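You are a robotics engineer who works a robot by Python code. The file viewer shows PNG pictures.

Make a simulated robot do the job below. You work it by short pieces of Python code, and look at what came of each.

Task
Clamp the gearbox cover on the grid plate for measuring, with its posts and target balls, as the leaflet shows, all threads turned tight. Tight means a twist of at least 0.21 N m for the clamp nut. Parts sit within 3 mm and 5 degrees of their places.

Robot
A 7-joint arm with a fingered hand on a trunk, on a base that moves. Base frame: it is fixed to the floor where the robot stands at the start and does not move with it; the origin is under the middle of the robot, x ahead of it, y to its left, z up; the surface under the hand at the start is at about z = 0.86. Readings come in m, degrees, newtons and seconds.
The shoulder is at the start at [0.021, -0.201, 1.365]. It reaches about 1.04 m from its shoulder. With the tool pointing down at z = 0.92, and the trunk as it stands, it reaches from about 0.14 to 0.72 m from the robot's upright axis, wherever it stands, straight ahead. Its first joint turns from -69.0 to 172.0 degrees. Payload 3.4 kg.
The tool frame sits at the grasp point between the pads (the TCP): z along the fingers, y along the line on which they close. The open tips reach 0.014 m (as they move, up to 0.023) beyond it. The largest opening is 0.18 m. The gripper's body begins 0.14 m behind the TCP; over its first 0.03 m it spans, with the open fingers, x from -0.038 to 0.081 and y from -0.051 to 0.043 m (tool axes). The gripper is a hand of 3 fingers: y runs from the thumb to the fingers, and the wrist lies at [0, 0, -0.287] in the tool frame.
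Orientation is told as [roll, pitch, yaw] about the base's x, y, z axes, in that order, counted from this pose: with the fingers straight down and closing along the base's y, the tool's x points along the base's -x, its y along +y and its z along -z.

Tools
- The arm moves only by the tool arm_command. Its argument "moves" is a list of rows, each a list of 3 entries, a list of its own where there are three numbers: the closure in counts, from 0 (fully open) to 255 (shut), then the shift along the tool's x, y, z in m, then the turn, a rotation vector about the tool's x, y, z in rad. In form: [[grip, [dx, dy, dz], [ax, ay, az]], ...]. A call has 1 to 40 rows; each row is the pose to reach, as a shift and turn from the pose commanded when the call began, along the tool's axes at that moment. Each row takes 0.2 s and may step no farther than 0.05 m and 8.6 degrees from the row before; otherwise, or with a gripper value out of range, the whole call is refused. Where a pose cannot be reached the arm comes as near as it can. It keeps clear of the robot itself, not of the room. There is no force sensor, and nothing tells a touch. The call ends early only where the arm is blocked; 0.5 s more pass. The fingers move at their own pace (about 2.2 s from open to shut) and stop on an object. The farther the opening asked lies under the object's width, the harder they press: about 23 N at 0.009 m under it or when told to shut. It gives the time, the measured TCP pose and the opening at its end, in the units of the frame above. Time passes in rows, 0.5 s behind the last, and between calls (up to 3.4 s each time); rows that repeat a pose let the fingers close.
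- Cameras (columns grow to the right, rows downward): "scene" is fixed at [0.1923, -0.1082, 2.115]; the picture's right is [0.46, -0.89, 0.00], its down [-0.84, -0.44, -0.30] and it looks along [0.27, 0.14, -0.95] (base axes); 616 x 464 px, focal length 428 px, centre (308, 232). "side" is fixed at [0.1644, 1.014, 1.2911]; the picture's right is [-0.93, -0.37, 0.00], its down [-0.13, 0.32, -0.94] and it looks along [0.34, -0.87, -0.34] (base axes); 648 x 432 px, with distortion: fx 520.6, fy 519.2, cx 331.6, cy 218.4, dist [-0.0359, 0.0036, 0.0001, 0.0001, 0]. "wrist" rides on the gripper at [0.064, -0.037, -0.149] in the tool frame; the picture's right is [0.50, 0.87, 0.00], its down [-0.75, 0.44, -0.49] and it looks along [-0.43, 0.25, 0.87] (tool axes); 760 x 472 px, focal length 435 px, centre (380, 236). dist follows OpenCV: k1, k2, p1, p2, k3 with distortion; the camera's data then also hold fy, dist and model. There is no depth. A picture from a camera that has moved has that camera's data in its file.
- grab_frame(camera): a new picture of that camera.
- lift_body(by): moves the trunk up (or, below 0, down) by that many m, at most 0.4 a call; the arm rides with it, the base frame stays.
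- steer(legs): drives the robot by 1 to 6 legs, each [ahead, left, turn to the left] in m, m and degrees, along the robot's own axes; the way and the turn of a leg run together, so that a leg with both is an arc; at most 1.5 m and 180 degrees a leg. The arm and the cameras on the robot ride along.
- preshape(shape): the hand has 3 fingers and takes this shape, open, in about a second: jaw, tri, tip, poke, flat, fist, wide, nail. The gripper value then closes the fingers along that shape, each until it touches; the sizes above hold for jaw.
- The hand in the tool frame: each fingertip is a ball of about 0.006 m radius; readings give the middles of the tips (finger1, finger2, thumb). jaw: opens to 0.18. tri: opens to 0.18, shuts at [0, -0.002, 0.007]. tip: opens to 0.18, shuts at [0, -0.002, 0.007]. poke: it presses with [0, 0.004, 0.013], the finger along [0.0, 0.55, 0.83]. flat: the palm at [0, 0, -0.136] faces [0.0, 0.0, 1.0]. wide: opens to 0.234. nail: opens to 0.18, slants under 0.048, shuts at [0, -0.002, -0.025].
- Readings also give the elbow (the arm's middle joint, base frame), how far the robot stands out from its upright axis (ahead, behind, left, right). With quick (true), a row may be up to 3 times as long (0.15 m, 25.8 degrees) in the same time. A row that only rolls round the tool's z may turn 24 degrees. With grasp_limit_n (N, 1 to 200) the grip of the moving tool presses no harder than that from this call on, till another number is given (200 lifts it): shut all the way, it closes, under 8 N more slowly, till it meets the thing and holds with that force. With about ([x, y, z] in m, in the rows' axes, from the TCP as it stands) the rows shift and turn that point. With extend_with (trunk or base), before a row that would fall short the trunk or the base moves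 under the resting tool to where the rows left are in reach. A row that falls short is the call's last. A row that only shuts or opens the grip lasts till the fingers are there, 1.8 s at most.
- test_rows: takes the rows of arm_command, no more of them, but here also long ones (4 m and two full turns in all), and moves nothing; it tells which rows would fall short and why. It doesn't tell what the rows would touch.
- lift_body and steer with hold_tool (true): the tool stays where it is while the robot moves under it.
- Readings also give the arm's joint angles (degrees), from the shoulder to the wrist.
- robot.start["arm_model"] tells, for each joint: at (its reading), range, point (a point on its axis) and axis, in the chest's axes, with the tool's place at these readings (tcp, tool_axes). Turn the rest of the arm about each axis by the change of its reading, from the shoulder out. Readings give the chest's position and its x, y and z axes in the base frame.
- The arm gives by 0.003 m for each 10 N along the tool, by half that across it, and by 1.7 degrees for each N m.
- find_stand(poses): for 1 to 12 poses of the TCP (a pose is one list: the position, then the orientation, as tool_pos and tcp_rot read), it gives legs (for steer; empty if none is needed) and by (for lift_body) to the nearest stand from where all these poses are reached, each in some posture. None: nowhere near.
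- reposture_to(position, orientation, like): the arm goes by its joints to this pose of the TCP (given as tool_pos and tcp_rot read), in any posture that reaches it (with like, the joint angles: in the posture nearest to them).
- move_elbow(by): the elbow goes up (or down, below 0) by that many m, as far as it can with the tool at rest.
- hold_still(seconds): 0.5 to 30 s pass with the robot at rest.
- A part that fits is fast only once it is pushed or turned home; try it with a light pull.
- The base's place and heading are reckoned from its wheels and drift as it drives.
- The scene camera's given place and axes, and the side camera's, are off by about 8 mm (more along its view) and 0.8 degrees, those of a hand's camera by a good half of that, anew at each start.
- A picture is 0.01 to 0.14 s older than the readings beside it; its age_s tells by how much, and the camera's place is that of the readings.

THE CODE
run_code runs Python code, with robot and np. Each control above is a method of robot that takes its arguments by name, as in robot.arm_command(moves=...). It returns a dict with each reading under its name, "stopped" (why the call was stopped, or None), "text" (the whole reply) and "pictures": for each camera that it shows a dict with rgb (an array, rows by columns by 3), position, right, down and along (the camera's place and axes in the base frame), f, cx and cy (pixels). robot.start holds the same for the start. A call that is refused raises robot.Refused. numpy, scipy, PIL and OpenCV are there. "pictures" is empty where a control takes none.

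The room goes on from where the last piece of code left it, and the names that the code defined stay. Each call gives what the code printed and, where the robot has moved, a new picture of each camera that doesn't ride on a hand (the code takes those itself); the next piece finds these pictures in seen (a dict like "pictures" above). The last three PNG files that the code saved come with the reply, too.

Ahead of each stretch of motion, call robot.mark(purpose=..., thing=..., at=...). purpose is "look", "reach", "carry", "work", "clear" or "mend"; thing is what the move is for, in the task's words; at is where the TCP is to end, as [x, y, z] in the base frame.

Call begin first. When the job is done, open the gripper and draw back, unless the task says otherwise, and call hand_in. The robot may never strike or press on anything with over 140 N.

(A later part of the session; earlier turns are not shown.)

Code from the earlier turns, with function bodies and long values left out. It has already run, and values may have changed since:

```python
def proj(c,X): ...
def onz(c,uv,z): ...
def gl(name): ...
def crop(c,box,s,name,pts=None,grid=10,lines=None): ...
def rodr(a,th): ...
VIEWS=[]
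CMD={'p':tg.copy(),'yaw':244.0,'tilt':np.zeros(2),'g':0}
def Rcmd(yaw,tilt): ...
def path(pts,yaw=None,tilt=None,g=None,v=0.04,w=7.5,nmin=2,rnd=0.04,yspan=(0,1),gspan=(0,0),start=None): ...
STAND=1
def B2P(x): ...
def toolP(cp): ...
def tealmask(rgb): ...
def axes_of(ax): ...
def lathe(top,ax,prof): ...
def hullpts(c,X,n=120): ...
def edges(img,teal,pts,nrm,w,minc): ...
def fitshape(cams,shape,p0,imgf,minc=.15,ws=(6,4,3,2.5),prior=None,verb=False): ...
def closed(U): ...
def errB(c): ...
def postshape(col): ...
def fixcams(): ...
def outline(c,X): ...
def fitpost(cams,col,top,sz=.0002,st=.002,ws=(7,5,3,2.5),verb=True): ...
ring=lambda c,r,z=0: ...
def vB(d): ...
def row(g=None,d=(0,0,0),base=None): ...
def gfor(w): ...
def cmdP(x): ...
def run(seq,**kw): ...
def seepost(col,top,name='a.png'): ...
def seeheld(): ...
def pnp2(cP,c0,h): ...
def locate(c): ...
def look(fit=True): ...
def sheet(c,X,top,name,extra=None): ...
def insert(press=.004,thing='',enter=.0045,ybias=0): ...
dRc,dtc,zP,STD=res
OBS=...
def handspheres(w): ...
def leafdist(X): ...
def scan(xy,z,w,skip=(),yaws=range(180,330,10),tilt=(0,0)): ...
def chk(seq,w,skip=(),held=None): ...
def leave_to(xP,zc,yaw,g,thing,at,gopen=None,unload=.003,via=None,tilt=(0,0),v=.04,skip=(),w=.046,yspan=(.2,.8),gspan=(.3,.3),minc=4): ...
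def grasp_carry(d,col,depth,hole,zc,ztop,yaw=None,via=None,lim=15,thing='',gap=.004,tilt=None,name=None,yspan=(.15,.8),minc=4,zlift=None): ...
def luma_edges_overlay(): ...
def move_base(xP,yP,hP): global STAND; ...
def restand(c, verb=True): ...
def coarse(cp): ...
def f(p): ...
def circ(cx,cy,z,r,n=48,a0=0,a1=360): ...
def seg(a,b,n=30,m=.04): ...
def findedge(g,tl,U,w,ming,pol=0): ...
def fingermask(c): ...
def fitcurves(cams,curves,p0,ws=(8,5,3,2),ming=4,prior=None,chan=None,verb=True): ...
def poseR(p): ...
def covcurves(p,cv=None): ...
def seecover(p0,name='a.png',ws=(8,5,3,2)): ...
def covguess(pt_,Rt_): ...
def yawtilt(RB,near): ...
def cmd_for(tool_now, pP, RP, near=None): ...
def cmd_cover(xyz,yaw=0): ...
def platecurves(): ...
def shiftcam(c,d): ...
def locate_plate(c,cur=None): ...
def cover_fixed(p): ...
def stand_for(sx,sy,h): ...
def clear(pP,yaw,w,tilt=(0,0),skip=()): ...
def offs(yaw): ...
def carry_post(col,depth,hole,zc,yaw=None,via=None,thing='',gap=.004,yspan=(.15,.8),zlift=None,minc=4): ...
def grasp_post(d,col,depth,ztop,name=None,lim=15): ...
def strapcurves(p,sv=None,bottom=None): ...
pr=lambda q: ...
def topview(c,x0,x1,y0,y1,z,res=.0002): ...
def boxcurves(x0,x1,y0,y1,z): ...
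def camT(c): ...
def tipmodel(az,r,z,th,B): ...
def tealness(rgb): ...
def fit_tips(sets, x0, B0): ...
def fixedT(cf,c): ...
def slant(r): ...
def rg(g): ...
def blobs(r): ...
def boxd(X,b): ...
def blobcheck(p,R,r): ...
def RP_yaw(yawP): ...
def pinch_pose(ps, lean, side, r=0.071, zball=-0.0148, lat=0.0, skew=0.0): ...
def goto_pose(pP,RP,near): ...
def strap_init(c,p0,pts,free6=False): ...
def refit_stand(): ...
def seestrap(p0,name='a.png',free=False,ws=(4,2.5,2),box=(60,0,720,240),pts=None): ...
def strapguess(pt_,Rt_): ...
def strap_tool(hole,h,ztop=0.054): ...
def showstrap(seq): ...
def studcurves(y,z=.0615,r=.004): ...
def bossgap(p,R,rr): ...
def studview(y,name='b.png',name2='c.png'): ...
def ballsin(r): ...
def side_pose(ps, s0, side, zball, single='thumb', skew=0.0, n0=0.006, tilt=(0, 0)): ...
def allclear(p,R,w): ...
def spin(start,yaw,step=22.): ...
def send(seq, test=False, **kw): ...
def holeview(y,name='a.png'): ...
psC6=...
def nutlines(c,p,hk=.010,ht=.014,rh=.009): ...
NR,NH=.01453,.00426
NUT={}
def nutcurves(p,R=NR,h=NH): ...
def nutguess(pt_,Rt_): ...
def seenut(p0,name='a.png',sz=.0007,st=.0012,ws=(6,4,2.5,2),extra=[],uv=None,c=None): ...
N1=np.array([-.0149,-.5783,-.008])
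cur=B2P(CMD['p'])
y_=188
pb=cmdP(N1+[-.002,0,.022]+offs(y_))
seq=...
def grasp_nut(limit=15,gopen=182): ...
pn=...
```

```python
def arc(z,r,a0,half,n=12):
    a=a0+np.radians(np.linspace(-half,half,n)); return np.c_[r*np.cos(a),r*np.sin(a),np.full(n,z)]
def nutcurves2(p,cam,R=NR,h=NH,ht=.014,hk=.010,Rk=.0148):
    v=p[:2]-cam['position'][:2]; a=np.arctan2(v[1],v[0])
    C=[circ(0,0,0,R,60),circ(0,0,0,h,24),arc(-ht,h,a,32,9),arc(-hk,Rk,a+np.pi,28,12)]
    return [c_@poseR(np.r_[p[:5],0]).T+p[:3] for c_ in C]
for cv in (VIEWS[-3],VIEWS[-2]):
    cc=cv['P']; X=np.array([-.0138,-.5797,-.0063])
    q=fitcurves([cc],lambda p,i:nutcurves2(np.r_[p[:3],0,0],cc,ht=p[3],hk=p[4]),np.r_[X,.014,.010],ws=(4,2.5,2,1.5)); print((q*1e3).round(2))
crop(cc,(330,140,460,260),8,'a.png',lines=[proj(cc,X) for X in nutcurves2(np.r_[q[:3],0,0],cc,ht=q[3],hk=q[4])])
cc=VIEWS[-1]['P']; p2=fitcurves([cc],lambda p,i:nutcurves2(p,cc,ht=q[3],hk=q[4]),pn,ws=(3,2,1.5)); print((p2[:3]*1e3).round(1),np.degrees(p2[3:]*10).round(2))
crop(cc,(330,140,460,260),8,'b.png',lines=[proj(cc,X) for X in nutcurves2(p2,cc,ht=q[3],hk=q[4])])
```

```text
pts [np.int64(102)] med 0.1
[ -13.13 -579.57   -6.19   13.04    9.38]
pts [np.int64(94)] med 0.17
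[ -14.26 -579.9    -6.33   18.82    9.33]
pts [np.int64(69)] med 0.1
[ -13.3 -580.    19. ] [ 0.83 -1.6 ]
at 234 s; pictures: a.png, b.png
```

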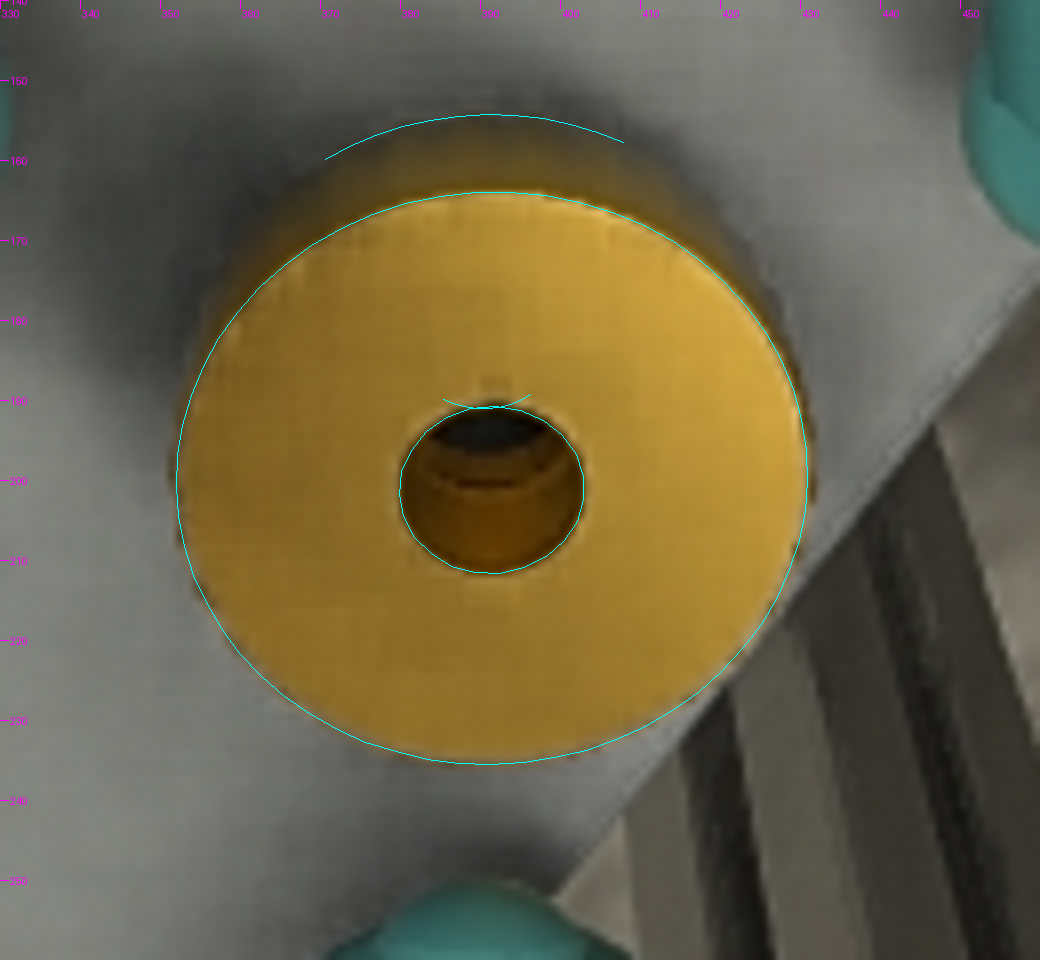

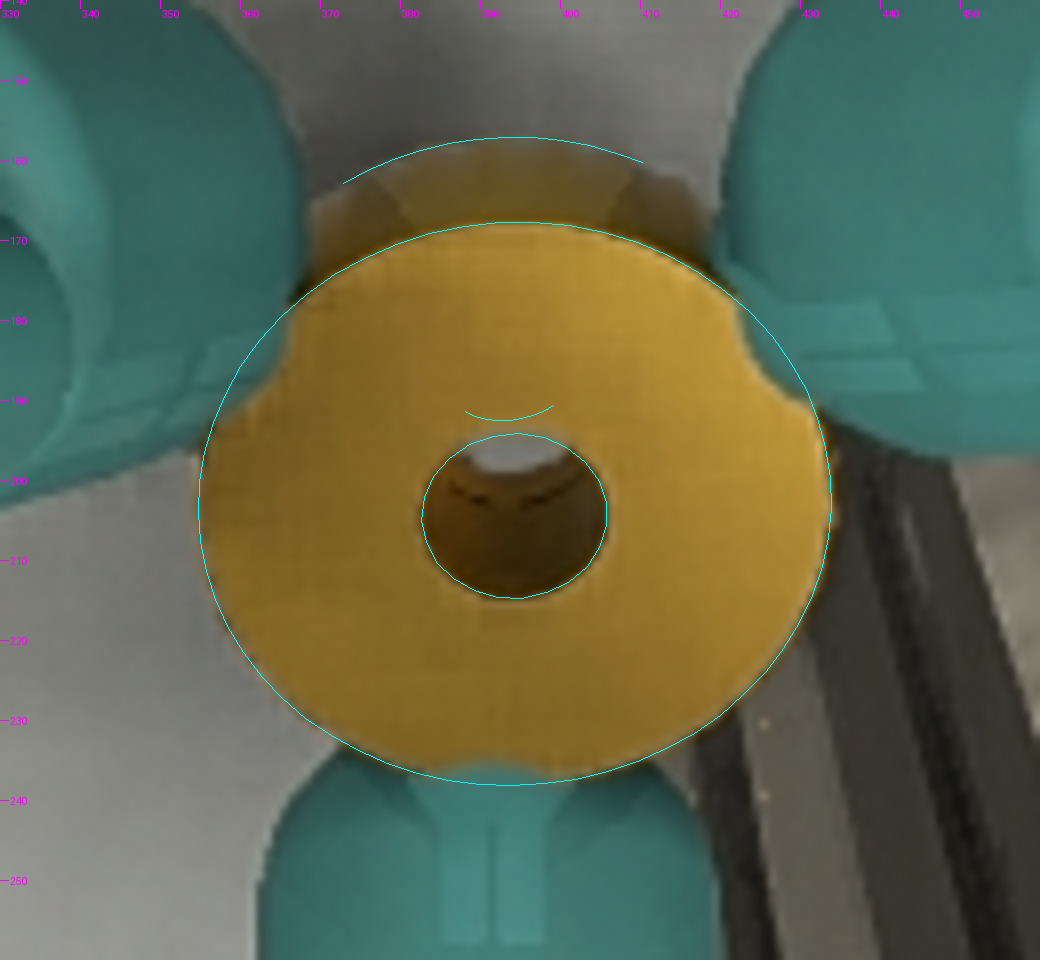

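```python
def seenut(p0,name='a.png',sz=.002,st=.004,ws=(6,4,2.5,2),extra=[],uv=None,c=None,half=90):
    c=c or look(); cc=c['P']; pt_,Rt_=toolP(cc); p0=np.array(p0(pt_,Rt_) if callable(p0) else p0,float)
    if uv is not None: p0[:3]=onz(cc,uv,p0[2])
    p=fitcurves([cc],lambda p,i:nutcurves(p),p0,ws=ws,prior=lambda q:np.r_[(q[2]-p0[2])/sz,(q[3:5]-p0[3:5])/.001],verb=False)
    cur=lambda p,i=0:nutcurves2(p,cc,ht=.0133,hk=.00935)
    p=fitcurves([cc],cur,p,ws=(2,1.5,1.5),prior=lambda q:np.r_[(q[2]-p0[2])/sz,(q[3:5]-p0[3:5])/st])
    n=poseR(np.r_[p,0])[:,2]; NUT.update(t=Rt_.T@(p[:3]-pt_),n=Rt_.T@n,p=p,tool=(pt_,Rt_),bot=p[:3]-n*.014)
    print('nut top',(p[:3]*1e3).round(1),'tilt',np.degrees(p[3:5]*10).round(1),'bottom',(NUT['bot']*1e3).round(1),'tool',(pt_*1e3).round(1),'in tool',(NUT['t']*1e3).round(1))
    u,v=proj(cc,p[None,:3])[0].astype(int); v0=max(v-int(half*.9),0)
    crop(cc,(u-half,v0,u+half,v0+int(half*1.7)),550/half,name,grid=20,lines=[proj(cc,X) for X in cur(p)+extra]); return p
pn=seenut(pn,None,c=VIEWS[-1])
def nut_to(xy,ztop,yaw,tilt=(0,0)):
    Rq=rodr([0,0,1],STD[STAND][2]).T@Rcmd(yaw,tilt); return cmdP(np.r_[xy[:2],ztop]-Rq@NUT['t'])
y_=313; pb=nut_to(gl('C6')+[-.001,0,0],.082,y_); cur=B2P(CMD['p'])
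seq=path([cmdP([cur[0],cur[1]+.03,.075]),pb+vB([0,-.05,.018]),pb+[0,0,.012],pb],yaw=y_,tilt=(0,0),v=.04,yspan=(.03,.9),rnd=.04)
print(chk(seq,.026,skip=('nut1',),held=(.015,.011))); r=run(seq); print(r['fingertips'])
pn=seenut(nutguess,extra=studcurves(-.1)+strapcurves(psC6),half=200)
cs=fixcams(); uv=proj(cs[0],np.array([[0,-.1,.07]]))[0]; u,v=int(uv[0]),int(uv[1])
crop(cs[0],(u-30,v-25,u+30,v+20),16,'b.png',lines=[proj(cs[0],X) for X in nutcurves(pn)+studcurves(-.1)])
```

```text
pts [np.int64(73)] med 0.13
nut top [ -13.4 -580.    18.8] tilt [ 0.7 -1.2] bottom [ -13.1 -579.9    4.8] tool [ -13.2 -577.2   14.8] in tool [-0.4  2.8 -4. ]
('held/stud6', 6.0, 22)
{'stopped': None, 'time': 239.9, 'tool_pos': [0.5159, -0.0951, 0.9675], 'tcp_rot': [0.2, 0.0, -46.9], 'grip_width': 0.0244} q [70.3, 96.3, -88.7, 123.2, -99.0, 73.4, -162.6]
[[0.0168, 0.0092, 0.0066], [-0.0166, 0.01, 0.0062], [-0.0001, -0.0169, 0.0065]]
holes 4 rms 0.052 tool shift mm [ 0.4  0.2 -1.3]
pts [np.int64(74)] med 0.18
nut top [ -0.6 -99.3  82. ] tilt [ 1.1 -0.4] bottom [ -0.5 -99.   68. ] tool [  -2.1 -100.5   78. ] in tool [-0.   1.9 -4. ]
at 240 s; pictures: scene, side, a.png, b.png
```

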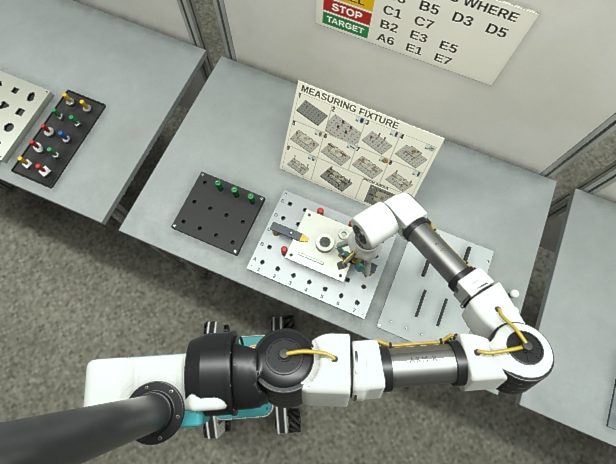

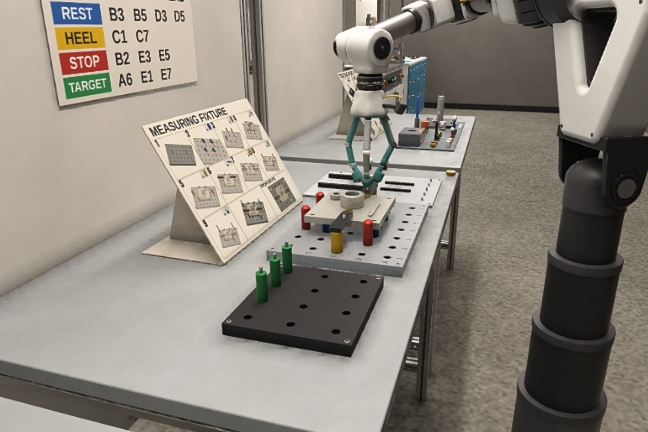

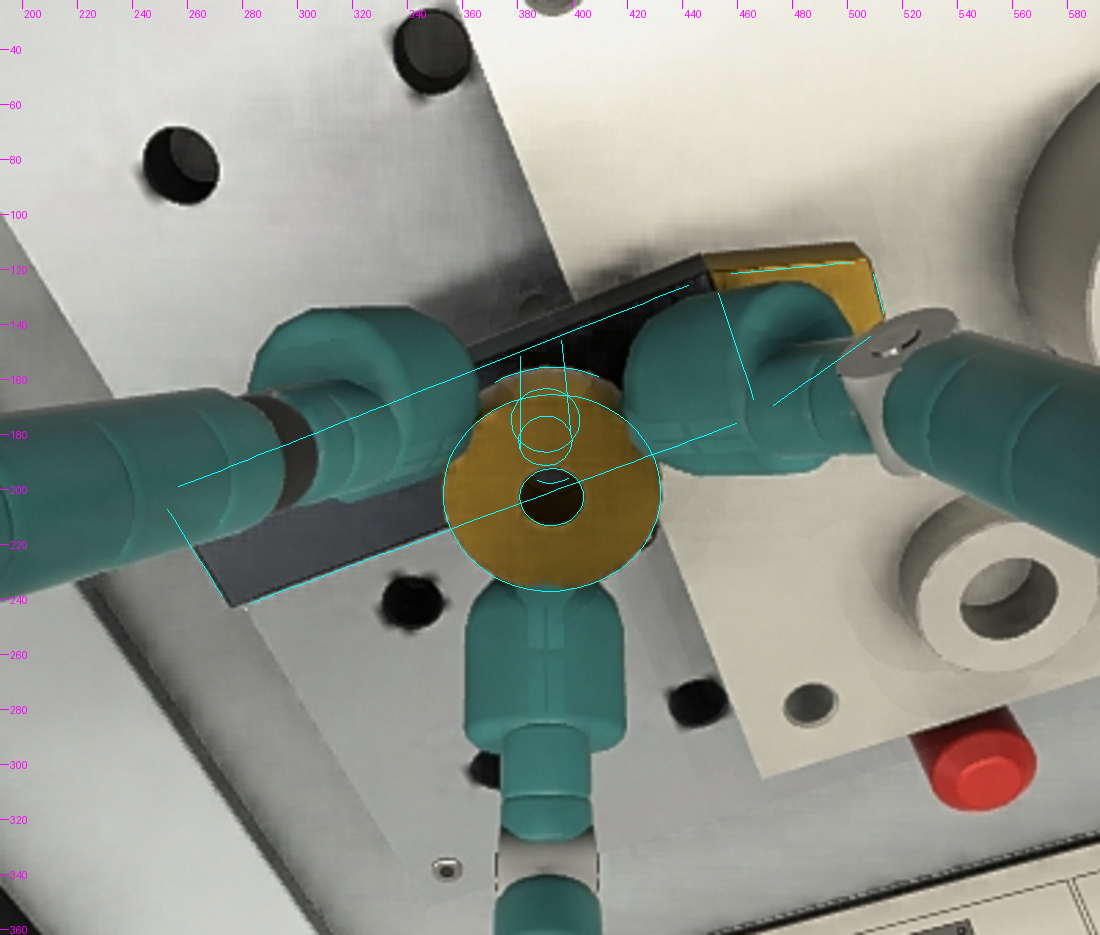

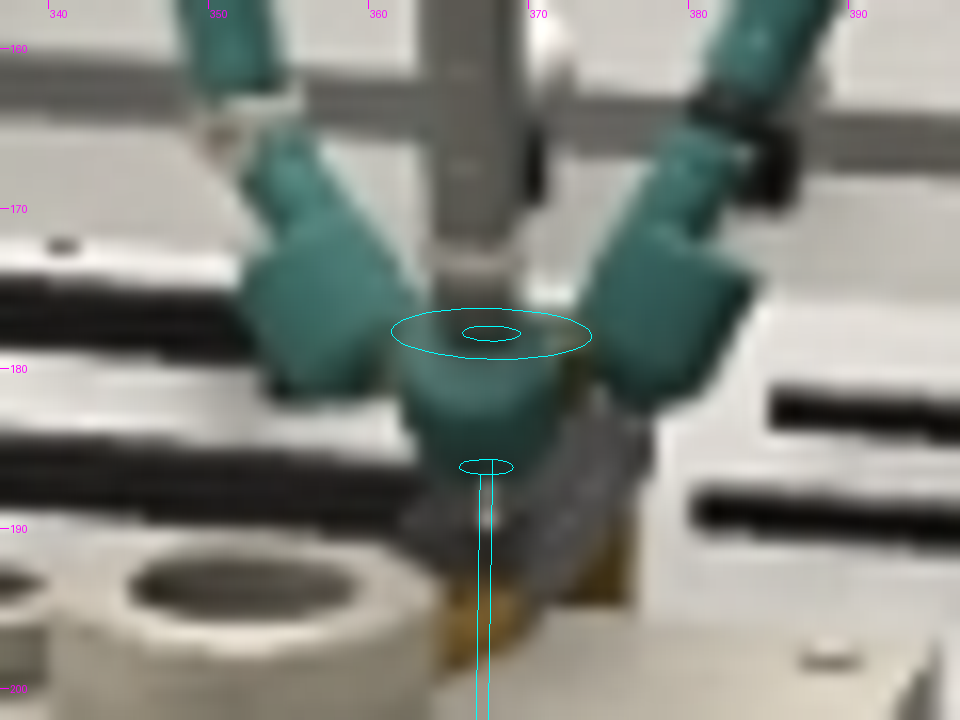

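```python
r=run([row(255,(0,-.0004,-.002)),row(255,(0,-.0005,-.0045))]); print(r['fingertips'])
pn=seenut(nutguess,extra=[circ(0,-.1,.062,.003,24)],half=50)
```

```text
{'stopped': None, 'time': 240.7, 'tool_pos': [0.5161, -0.0966, 0.9619], 'tcp_rot': [0.1, 0.0, -47.0], 'grip_width': 0.0244} q [69.9, 96.2, -89.0, 123.0, -99.3, 72.8, -162.6]
[[0.0168, 0.0092, 0.0066], [-0.0166, 0.01, 0.0062], [-0.0001, -0.0169, 0.0065]]
holes 4 rms 0.085 tool shift mm [-0.7  0.5 -0.7]
pts [np.int64(68)] med 0.15
nut top [  -1.1 -100.3   78. ] tilt [2.5 0.3] bottom [ -1.1 -99.7  64. ] tool [  -2.4 -101.5   73.6] in tool [ 0.1  1.8 -4.4]
at 241 s; pictures: scene, side, a.png
```

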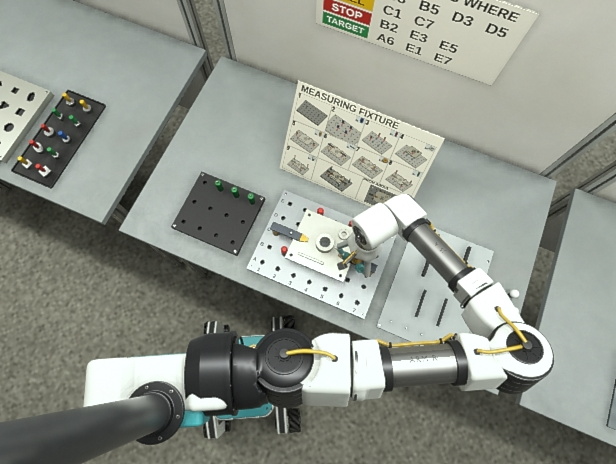

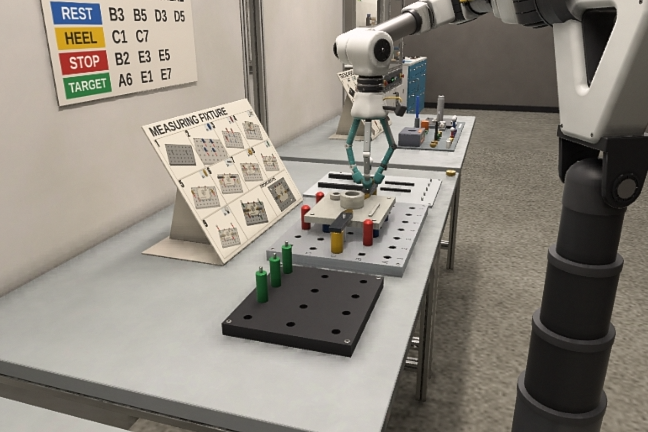

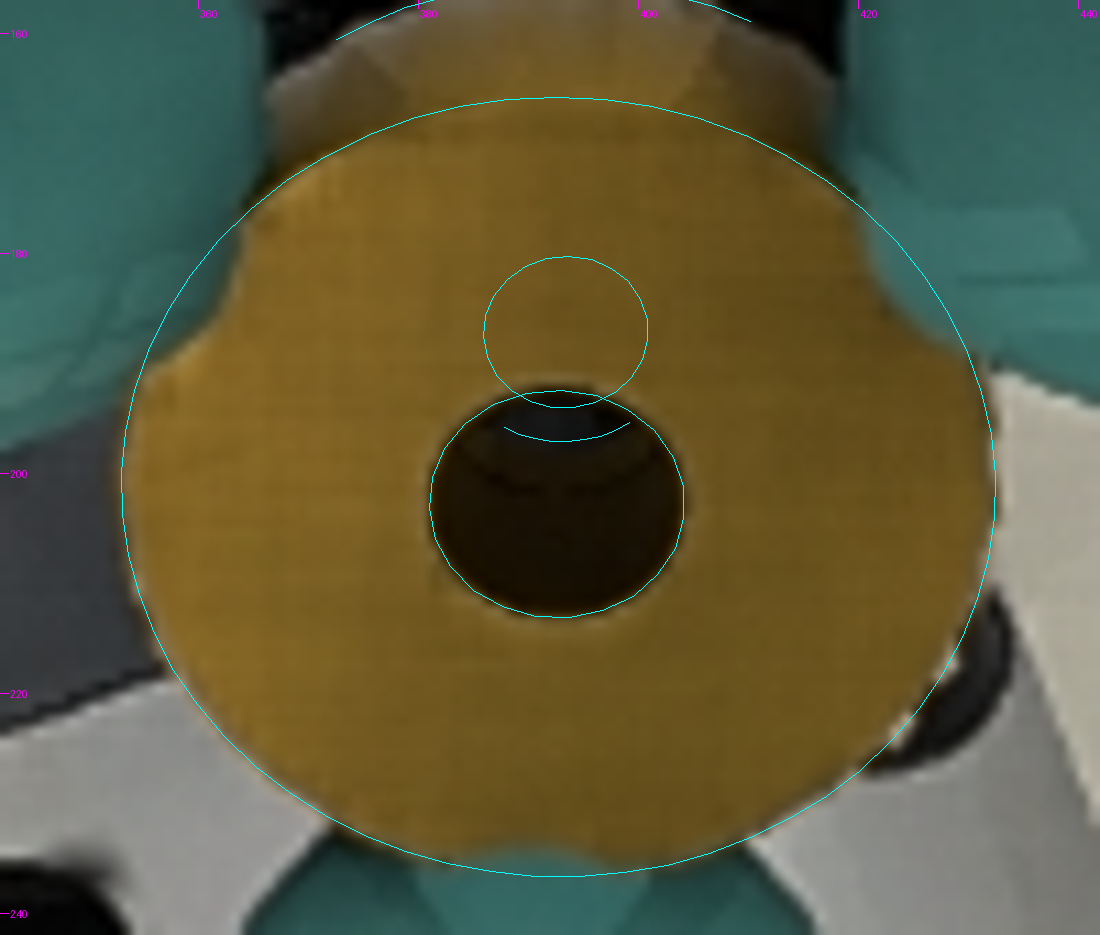

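```python
r=run([row(255,(.0003,0,-.0015)),row(255,(.0003,0,-.0035)),row(255,(.0003,0,-.0052))]); print(r['fingertips'],np.array(r['tool_pos'])-CMD['p'])
pn=seenut(nutguess,extra=[circ(0,-.1,.062,.003,24)],half=50)
```

```text
{'stopped': None, 'time': 241.6, 'tool_pos': [0.5164, -0.0948, 0.9582], 'tcp_rot': [0.2, 0.0, -47.0], 'grip_width': 0.024} q [69.4, 96.0, -89.3, 122.7, -99.7, 72.0, -162.6]
[[0.0163, 0.0105, 0.0061], [-0.0166, 0.01, 0.0062], [-0.0002, -0.0166, 0.0074]] [0.00366557 0.00127092 0.00186853]
holes 4 rms 0.074 tool shift mm [ 0.8 -1.5  0.2]
pts [np.int64(71)] med 0.16
nut top [ -0.5 -99.9  73.8] tilt [ 0.1 -0.2] bottom [ -0.4 -99.9  59.8] tool [  -2.  -101.6   69. ] in tool [ 0.3  2.2 -4.7]
at 242 s; pictures: scene, side, a.png
```

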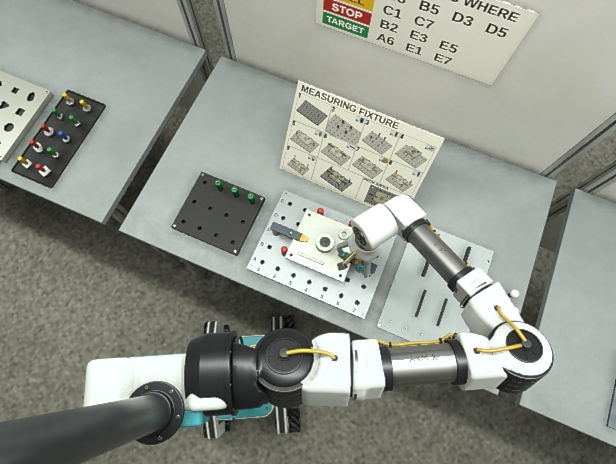

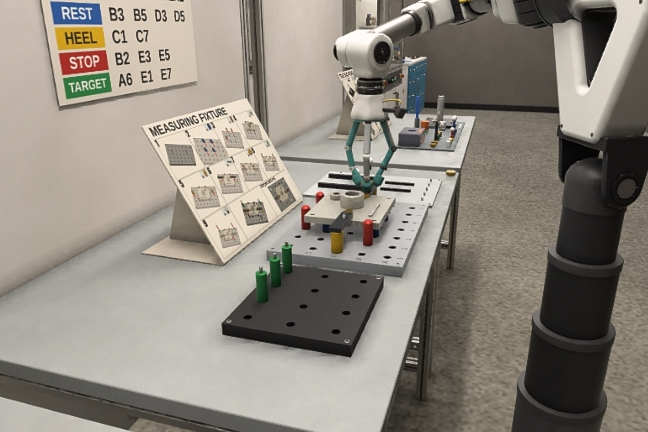

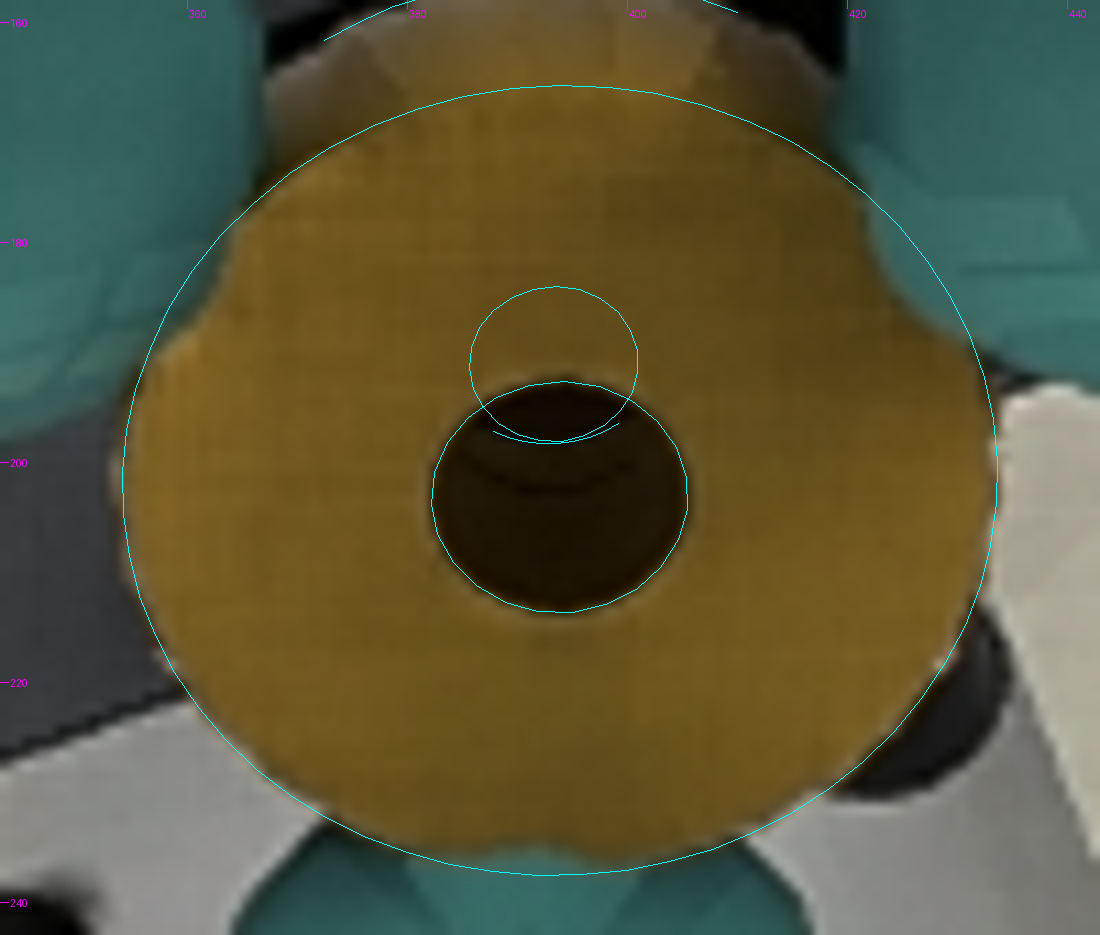

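```python
def screw_rows(dyaw,dz,off=None,step=20.):
    off=np.r_[NUT['t'][:2],0] if off is None else off
    y0=CMD['yaw']; cen=CMD['p']+Rcmd(y0,CMD['tilt'])@off
    return [(g,cen-Rcmd(y,t)@off+[0,0,dz*(y-y0)/dyaw],y,t) for g,p,y,t in spin((CMD['g'],CMD['p'],y0,CMD['tilt']),y0+dyaw,step)]
robot.mark(purpose='work',thing='clamp nut',at=[float(x) for x in cmdP([0,-.1,.064])])
seq=screw_rows(-325,-.002); print(len(seq),send(seq,test=True))
r=run(seq); print(r['fingertips'],np.array(r['tool_pos'])-CMD['p'],CMD['yaw'])
pn=seenut(nutguess,extra=[circ(0,-.1,.062,.003,24)]+strapcurves(psC6),half=200)
```

```text
17 every row is in reach
{'stopped': None, 'time': 245.7, 'tool_pos': [0.5181, -0.0987, 0.9558], 'tcp_rot': [0.0, -0.2, -12.4], 'grip_width': 0.0236} q [70.0, 95.8, -90.0, 122.4, -100.0, 72.2, 162.7]
[[0.0177, 0.0081, 0.0064], [-0.0162, 0.0072, 0.0056], [0.0001, -0.0146, 0.007]] [ 0.00409894 -0.00214486  0.00146853] -12.0
holes 2 rms 0.004 tool shift mm [ 0.9  0.1 -0. ]
pts [np.int64(76)] med 0.18
nut top [  -0.1 -100.    72. ] tilt [-0.2 -0.3] bottom [  -0. -100.   58.] tool [   0.5 -104.2   67.1] in tool [ 1.9  3.9 -4.9]
at 246 s; pictures: scene, side, a.png
```

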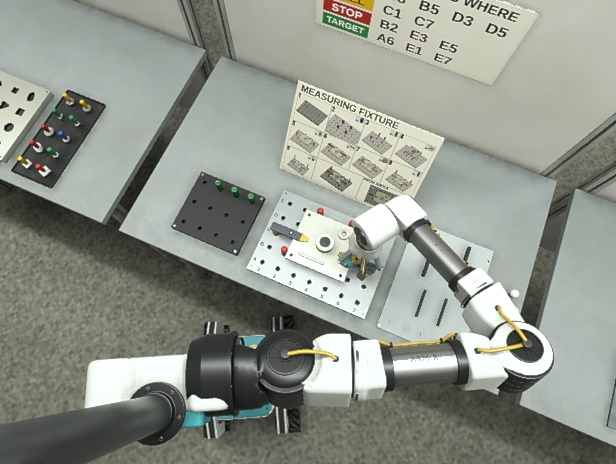

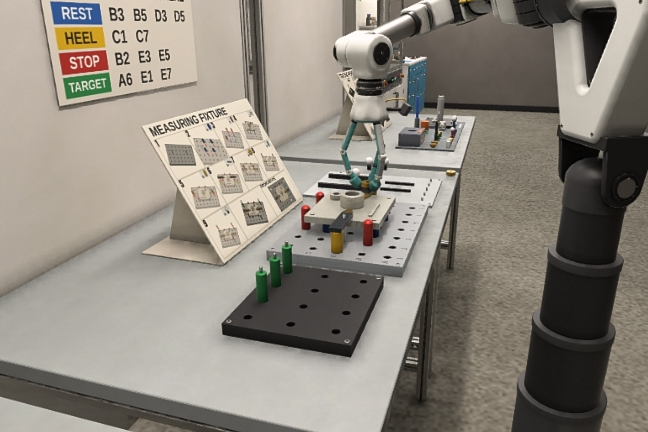

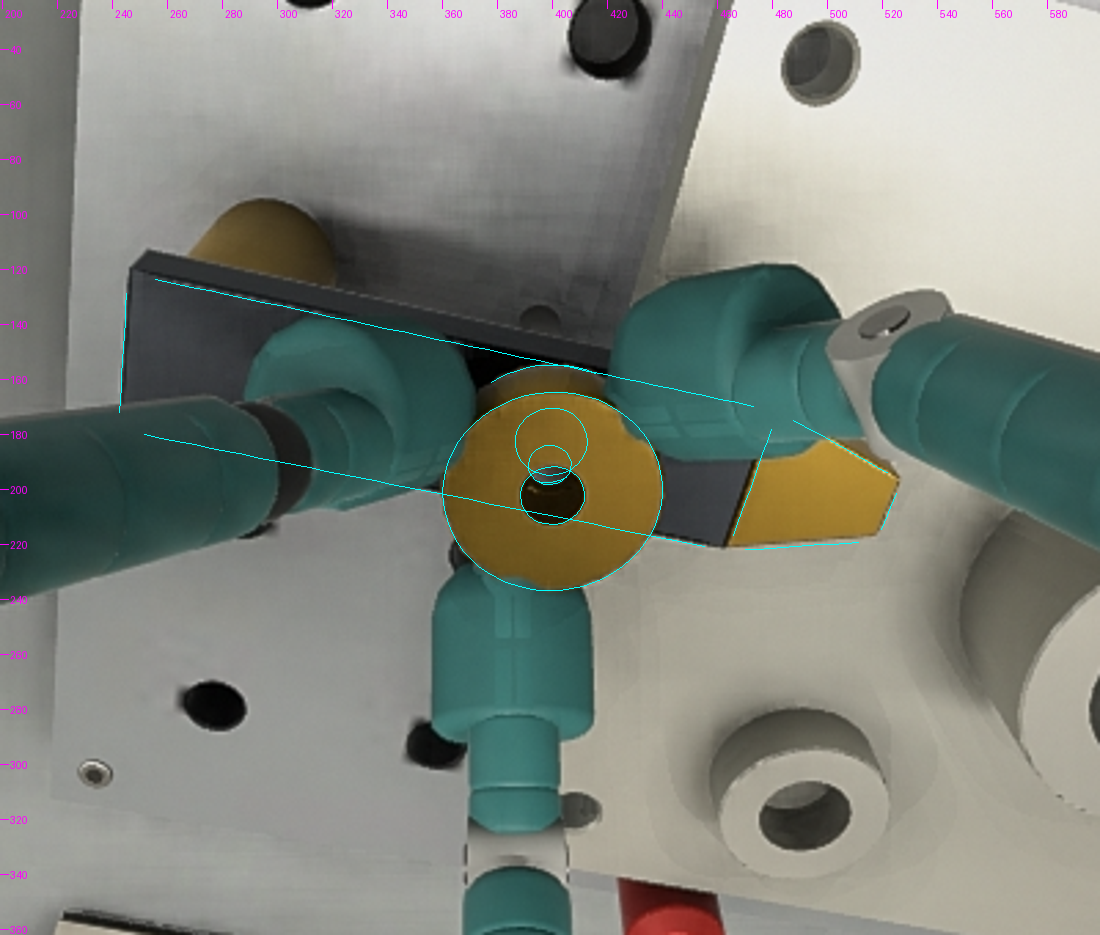

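```python
def unwind(xy,ztop,yaw=313,g=193):
    pt_,Rt_=NUT['tool']; d=np.r_[xy[:2],ztop-.003]-pt_; d[:2]*=.75
    p1=CMD['p']+vB(d); s=[row(g),(g,p1,CMD['yaw']+8,CMD['tilt'])]
    s+=spin(s[-1],yaw,22.5); return run(s)
r=unwind(gl('C6'),.0715); print(r['fingertips'],np.array(r['tool_pos'])-CMD['p'])
pn=seenut(np.r_[0,-.1,.072,0,0],extra=strapcurves(psC6),half=200)
def nutside(y,pn,name='b.png'):
    cs=fixcams(); uv=proj(cs[0],np.array([[0,y,.065]]))[0]; u,v=int(uv[0]),int(uv[1])
    crop(cs[0],(u-25,v-18,u+25,v+16),20,name,lines=[proj(cs[0],X) for X in nutcurves(pn)+[circ(0,y,pn[2]-.0097,.0148,30),circ(0,y,.054,.008,20)]])
nutside(-.1,pn)
```

```text
{'stopped': None, 'time': 250.7, 'tool_pos': [0.5157, -0.0948, 0.9544], 'tcp_rot': [0.3, -0.2, -46.6], 'grip_width': 0.0436} q [54.9, 95.9, -75.4, 123.0, -99.3, 70.9, -162.0]
[[0.0243, 0.0137, 0.0076], [-0.0241, 0.0143, 0.0068], [0.0, -0.0288, 0.0066]] [ 0.00237529 -0.00136992 -0.00134553]
holes 4 rms 0.059 tool shift mm [ 0.3 -0.6  1.3]
pts [np.int64(94)] med 0.16
nut top [  0.  -99.9  72.2] tilt [0.  0.5] bottom [ -0.1 -99.8  58.2] tool [ -1.5 -99.4  68. ] in tool [-1.3  0.9 -4.2]
at 251 s; pictures: scene, side, a.png, b.png
```

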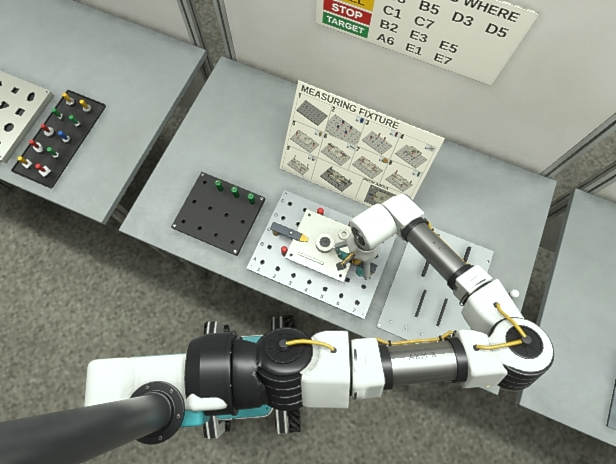

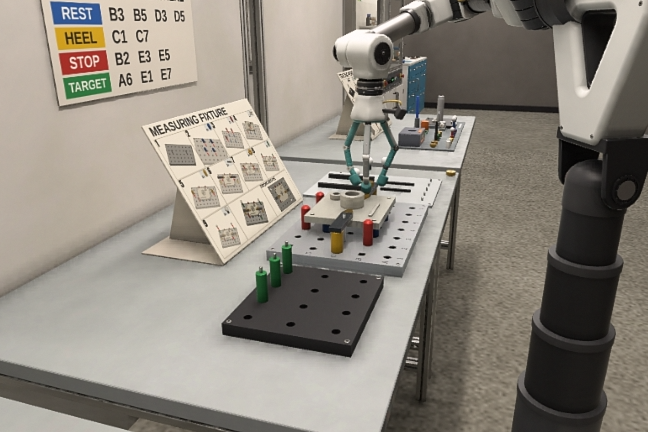

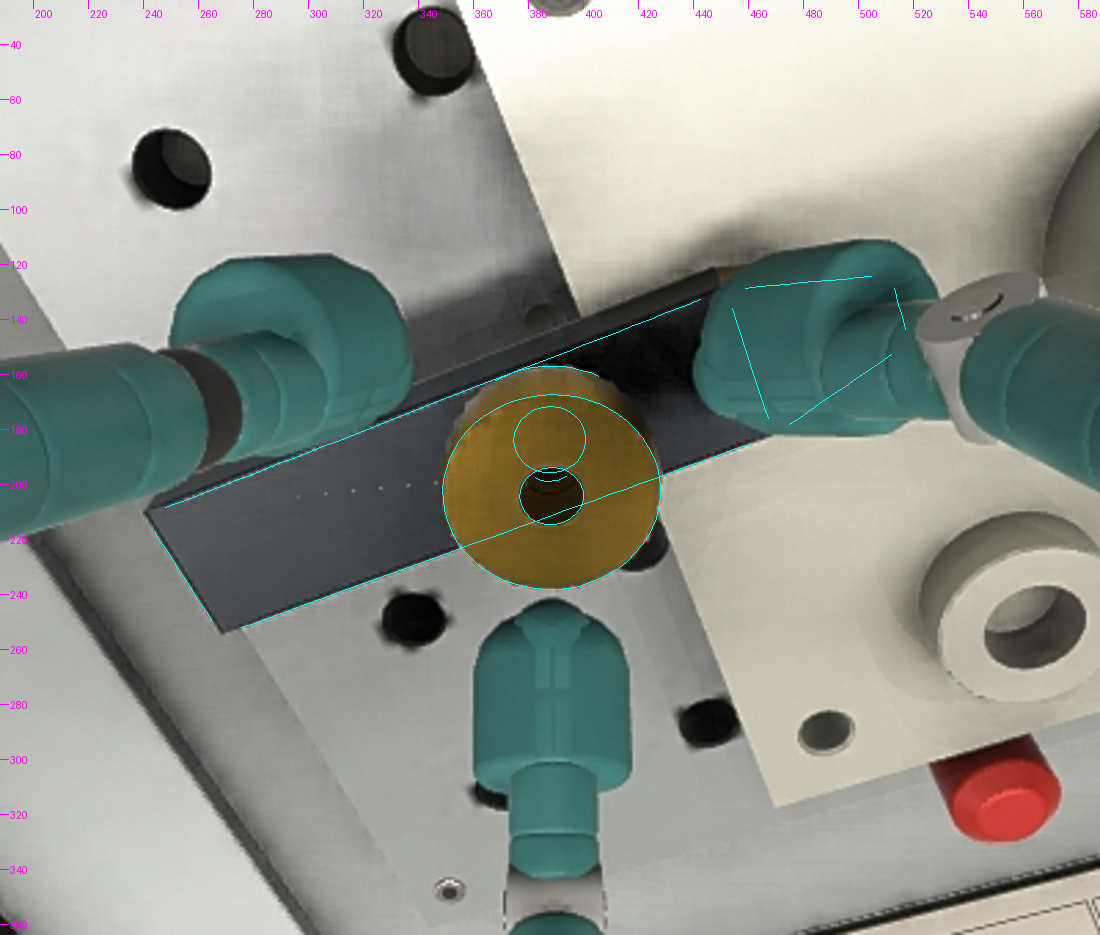

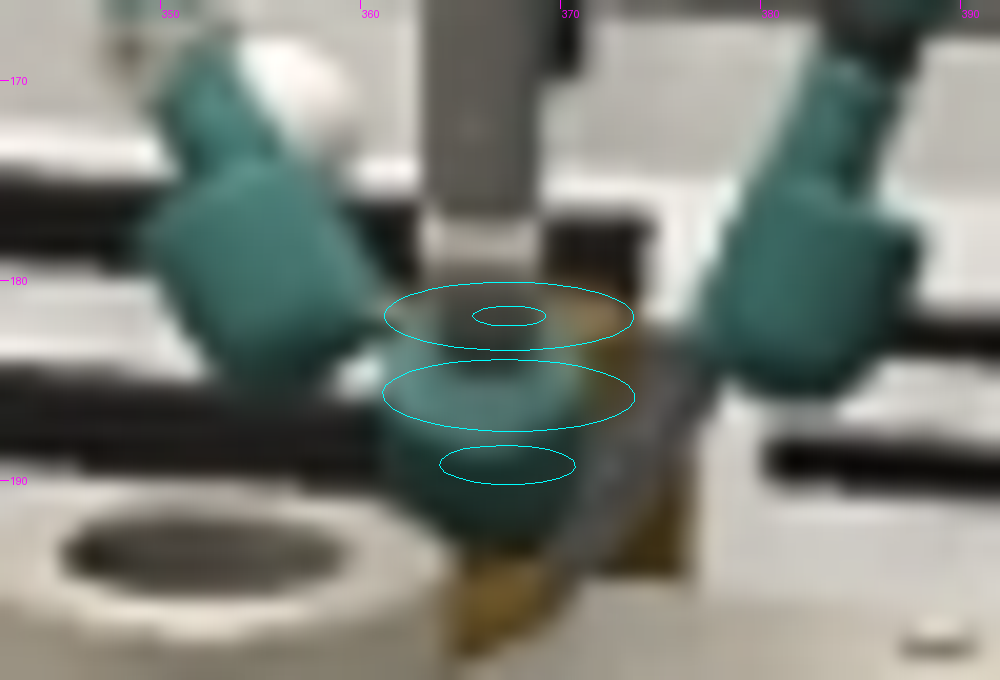

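```python
def regrip(limit=15,zt=-.003):
    pt_,Rt_=NUT['tool']; d=Rt_@(NUT['t']-[0,0,zt]); d[:2]*=.6
    return [row(215,d),row(255,d),row(255,d)]
def stroke(dyaw,dz,limit=15,step=20.):
    s=regrip(); r=run(s,grasp_limit_n=limit); print(r['fingertips'])
    r=run(screw_rows(dyaw,dz,np.zeros(3),step)); state(r); return r
def state(r):
    t=np.array(r['fingertips']); az=np.radians([30,150,270])
    print('r',((t[:,0]*np.cos(az)+t[:,1]*np.sin(az))*1e3).round(1),'lat',((-t[:,0]*np.sin(az)+t[:,1]*np.cos(az))*1e3).round(1),'z',(t[:,2]*1e3).round(1),'pos err',((np.array(r['tool_pos'])-CMD['p'])*1e3).round(1),'yaw lag',round((r['tcp_rot'][2]-CMD['yaw']+180)%360-180,2))
r=stroke(-325,-.0018)
pn=seenut(np.r_[0,-.1,.0704,0,0],extra=strapcurves(psC6),half=200)
```

```text
{'stopped': None, 'time': 252.8, 'tool_pos': [0.5163, -0.0954, 0.9565], 'tcp_rot': [0.2, -0.1, -46.6], 'grip_width': 0.026} q [54.9, 96.0, -75.4, 122.7, -99.0, 70.8, -162.4]
[[0.0148, 0.0091, 0.0073], [-0.0169, 0.0083, 0.0069], [-0.0008, -0.0182, 0.0055]]
{'stopped': None, 'time': 256.7, 'tool_pos': [0.5173, -0.0947, 0.9549], 'tcp_rot': [-0.1, -0.2, -12.0], 'grip_width': 0.0259} q [55.5, 95.7, -75.6, 122.9, -99.2, 71.5, 163.4]
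r [17.4 18.9 18.2] lat [ 0.5  0.1 -0.8] z [7.3 7.2 5.5] pos err [ 3.  -1.1 -0.3] yaw lag 0.0
holes 3 rms 0.002 tool shift mm [ 1.7 -1.8 -0.3]
pts [np.int64(71)] med 0.14
nut top [  -0.1 -100.    70.8] tilt [-0.3  0.1] bottom [  -0.1 -100.    56.8] tool [-1.000e-01 -1.005e+02  6.680e+01] in tool [ 0.1  0.5 -3.9]
at 257 s; pictures: scene, side, a.png
```

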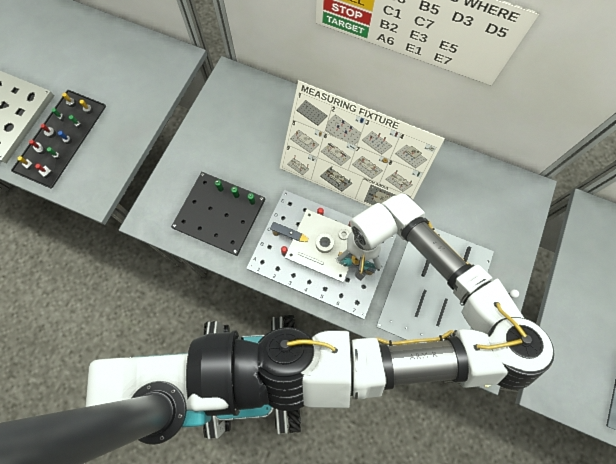

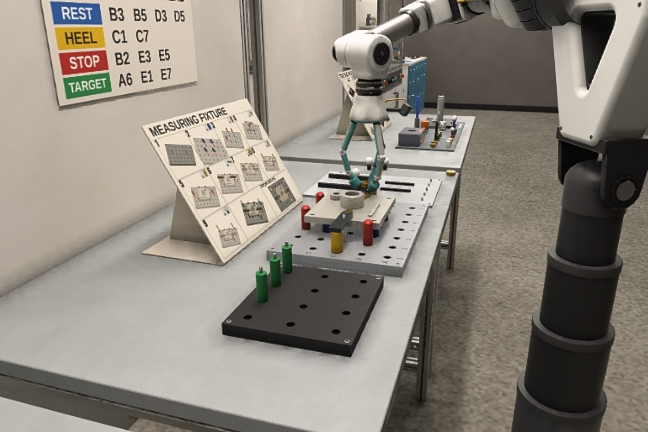

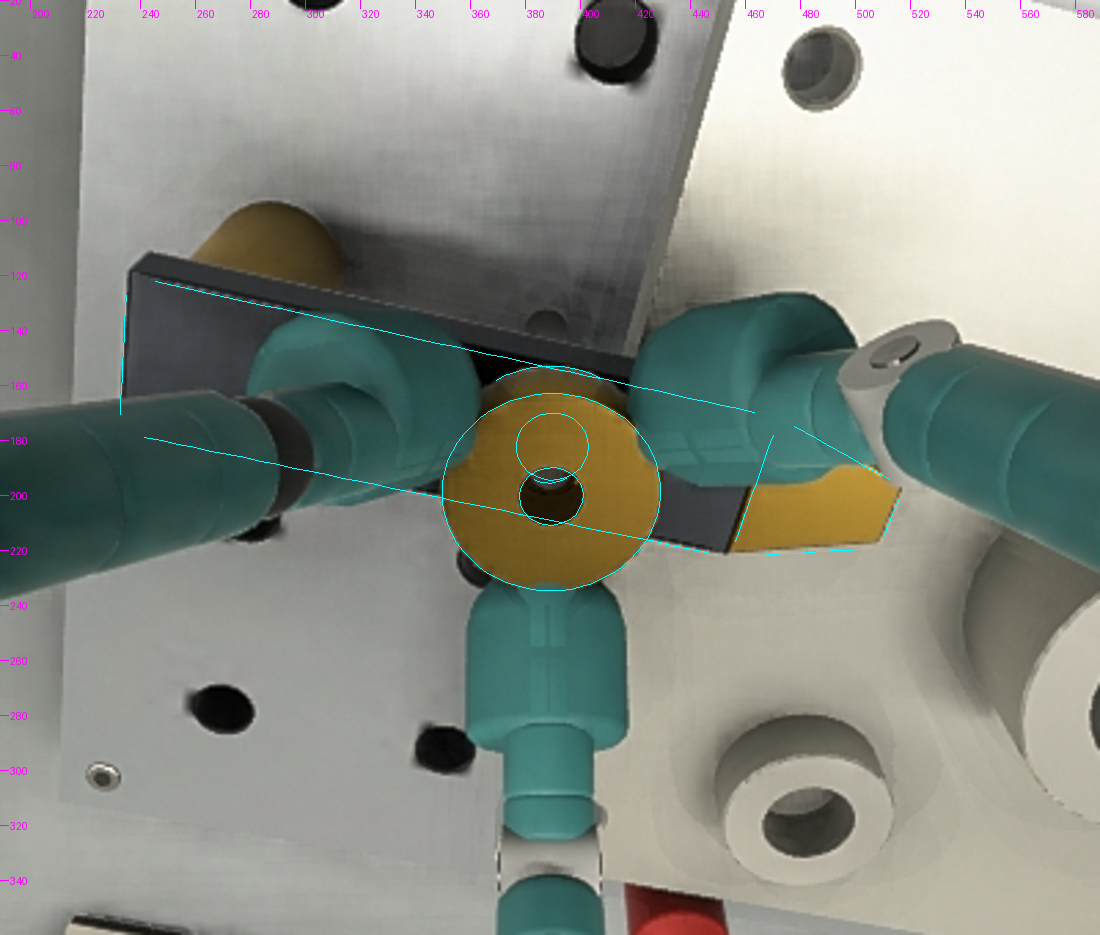

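```python
def unwind(yaw,g=193,d=(0,0,0),close=True,limit=15):
    p1=CMD['p']+vB(d); s=[row(g),(g,p1,CMD['yaw']+8,CMD['tilt'])]
    s+=spin(s[-1],yaw,22.5)
    if close: s+=[(255,p1,yaw,CMD['tilt'])]*3
    return run(s,grasp_limit_n=limit)
r=unwind(313.4,d=(0,0,.0003)); state(r)
r=run(screw_rows(-325,-.0015,np.zeros(3))); state(r)
pn=seenut(np.r_[0,-.1,.0694,0,0],extra=strapcurves(psC6),half=200)
```

```text
{'stopped': None, 'time': 263.1, 'tool_pos': [0.5172, -0.0929, 0.9574], 'tcp_rot': [0.3, 0.0, -46.5], 'grip_width': 0.0275} q [49.4, 96.1, -69.9, 122.7, -98.5, 70.4, -162.5]
r [17.1 19.  18.7] lat [-0.8 -1.1 -0.5] z [7.5 7.8 5.5] pos err [2.9 0.7 1.9] yaw lag 0.1
{'stopped': None, 'time': 267.1, 'tool_pos': [0.5177, -0.0938, 0.9556], 'tcp_rot': [0.1, 0.0, -11.5], 'grip_width': 0.0274} q [52.4, 95.9, -72.6, 122.6, -98.5, 71.0, 162.3]
r [16.1 18.3 19.2] lat [ 0.1  1.3 -1.5] z [6.3 5.9 6.5] pos err [ 3.4 -0.2  1.6] yaw lag 0.1
holes 3 rms 0.025 tool shift mm [ 0.2 -0.7 -0.4]
pts [np.int64(68)] med 0.14
nut top [ -0.3 -99.9  69.9] tilt [-0.2  0. ] bottom [  -0.3 -100.    55.9] tool [ -0.4 -98.7  67.1] in tool [-0.5 -1.2 -2.8]
at 267 s; pictures: scene, side, a.png
```

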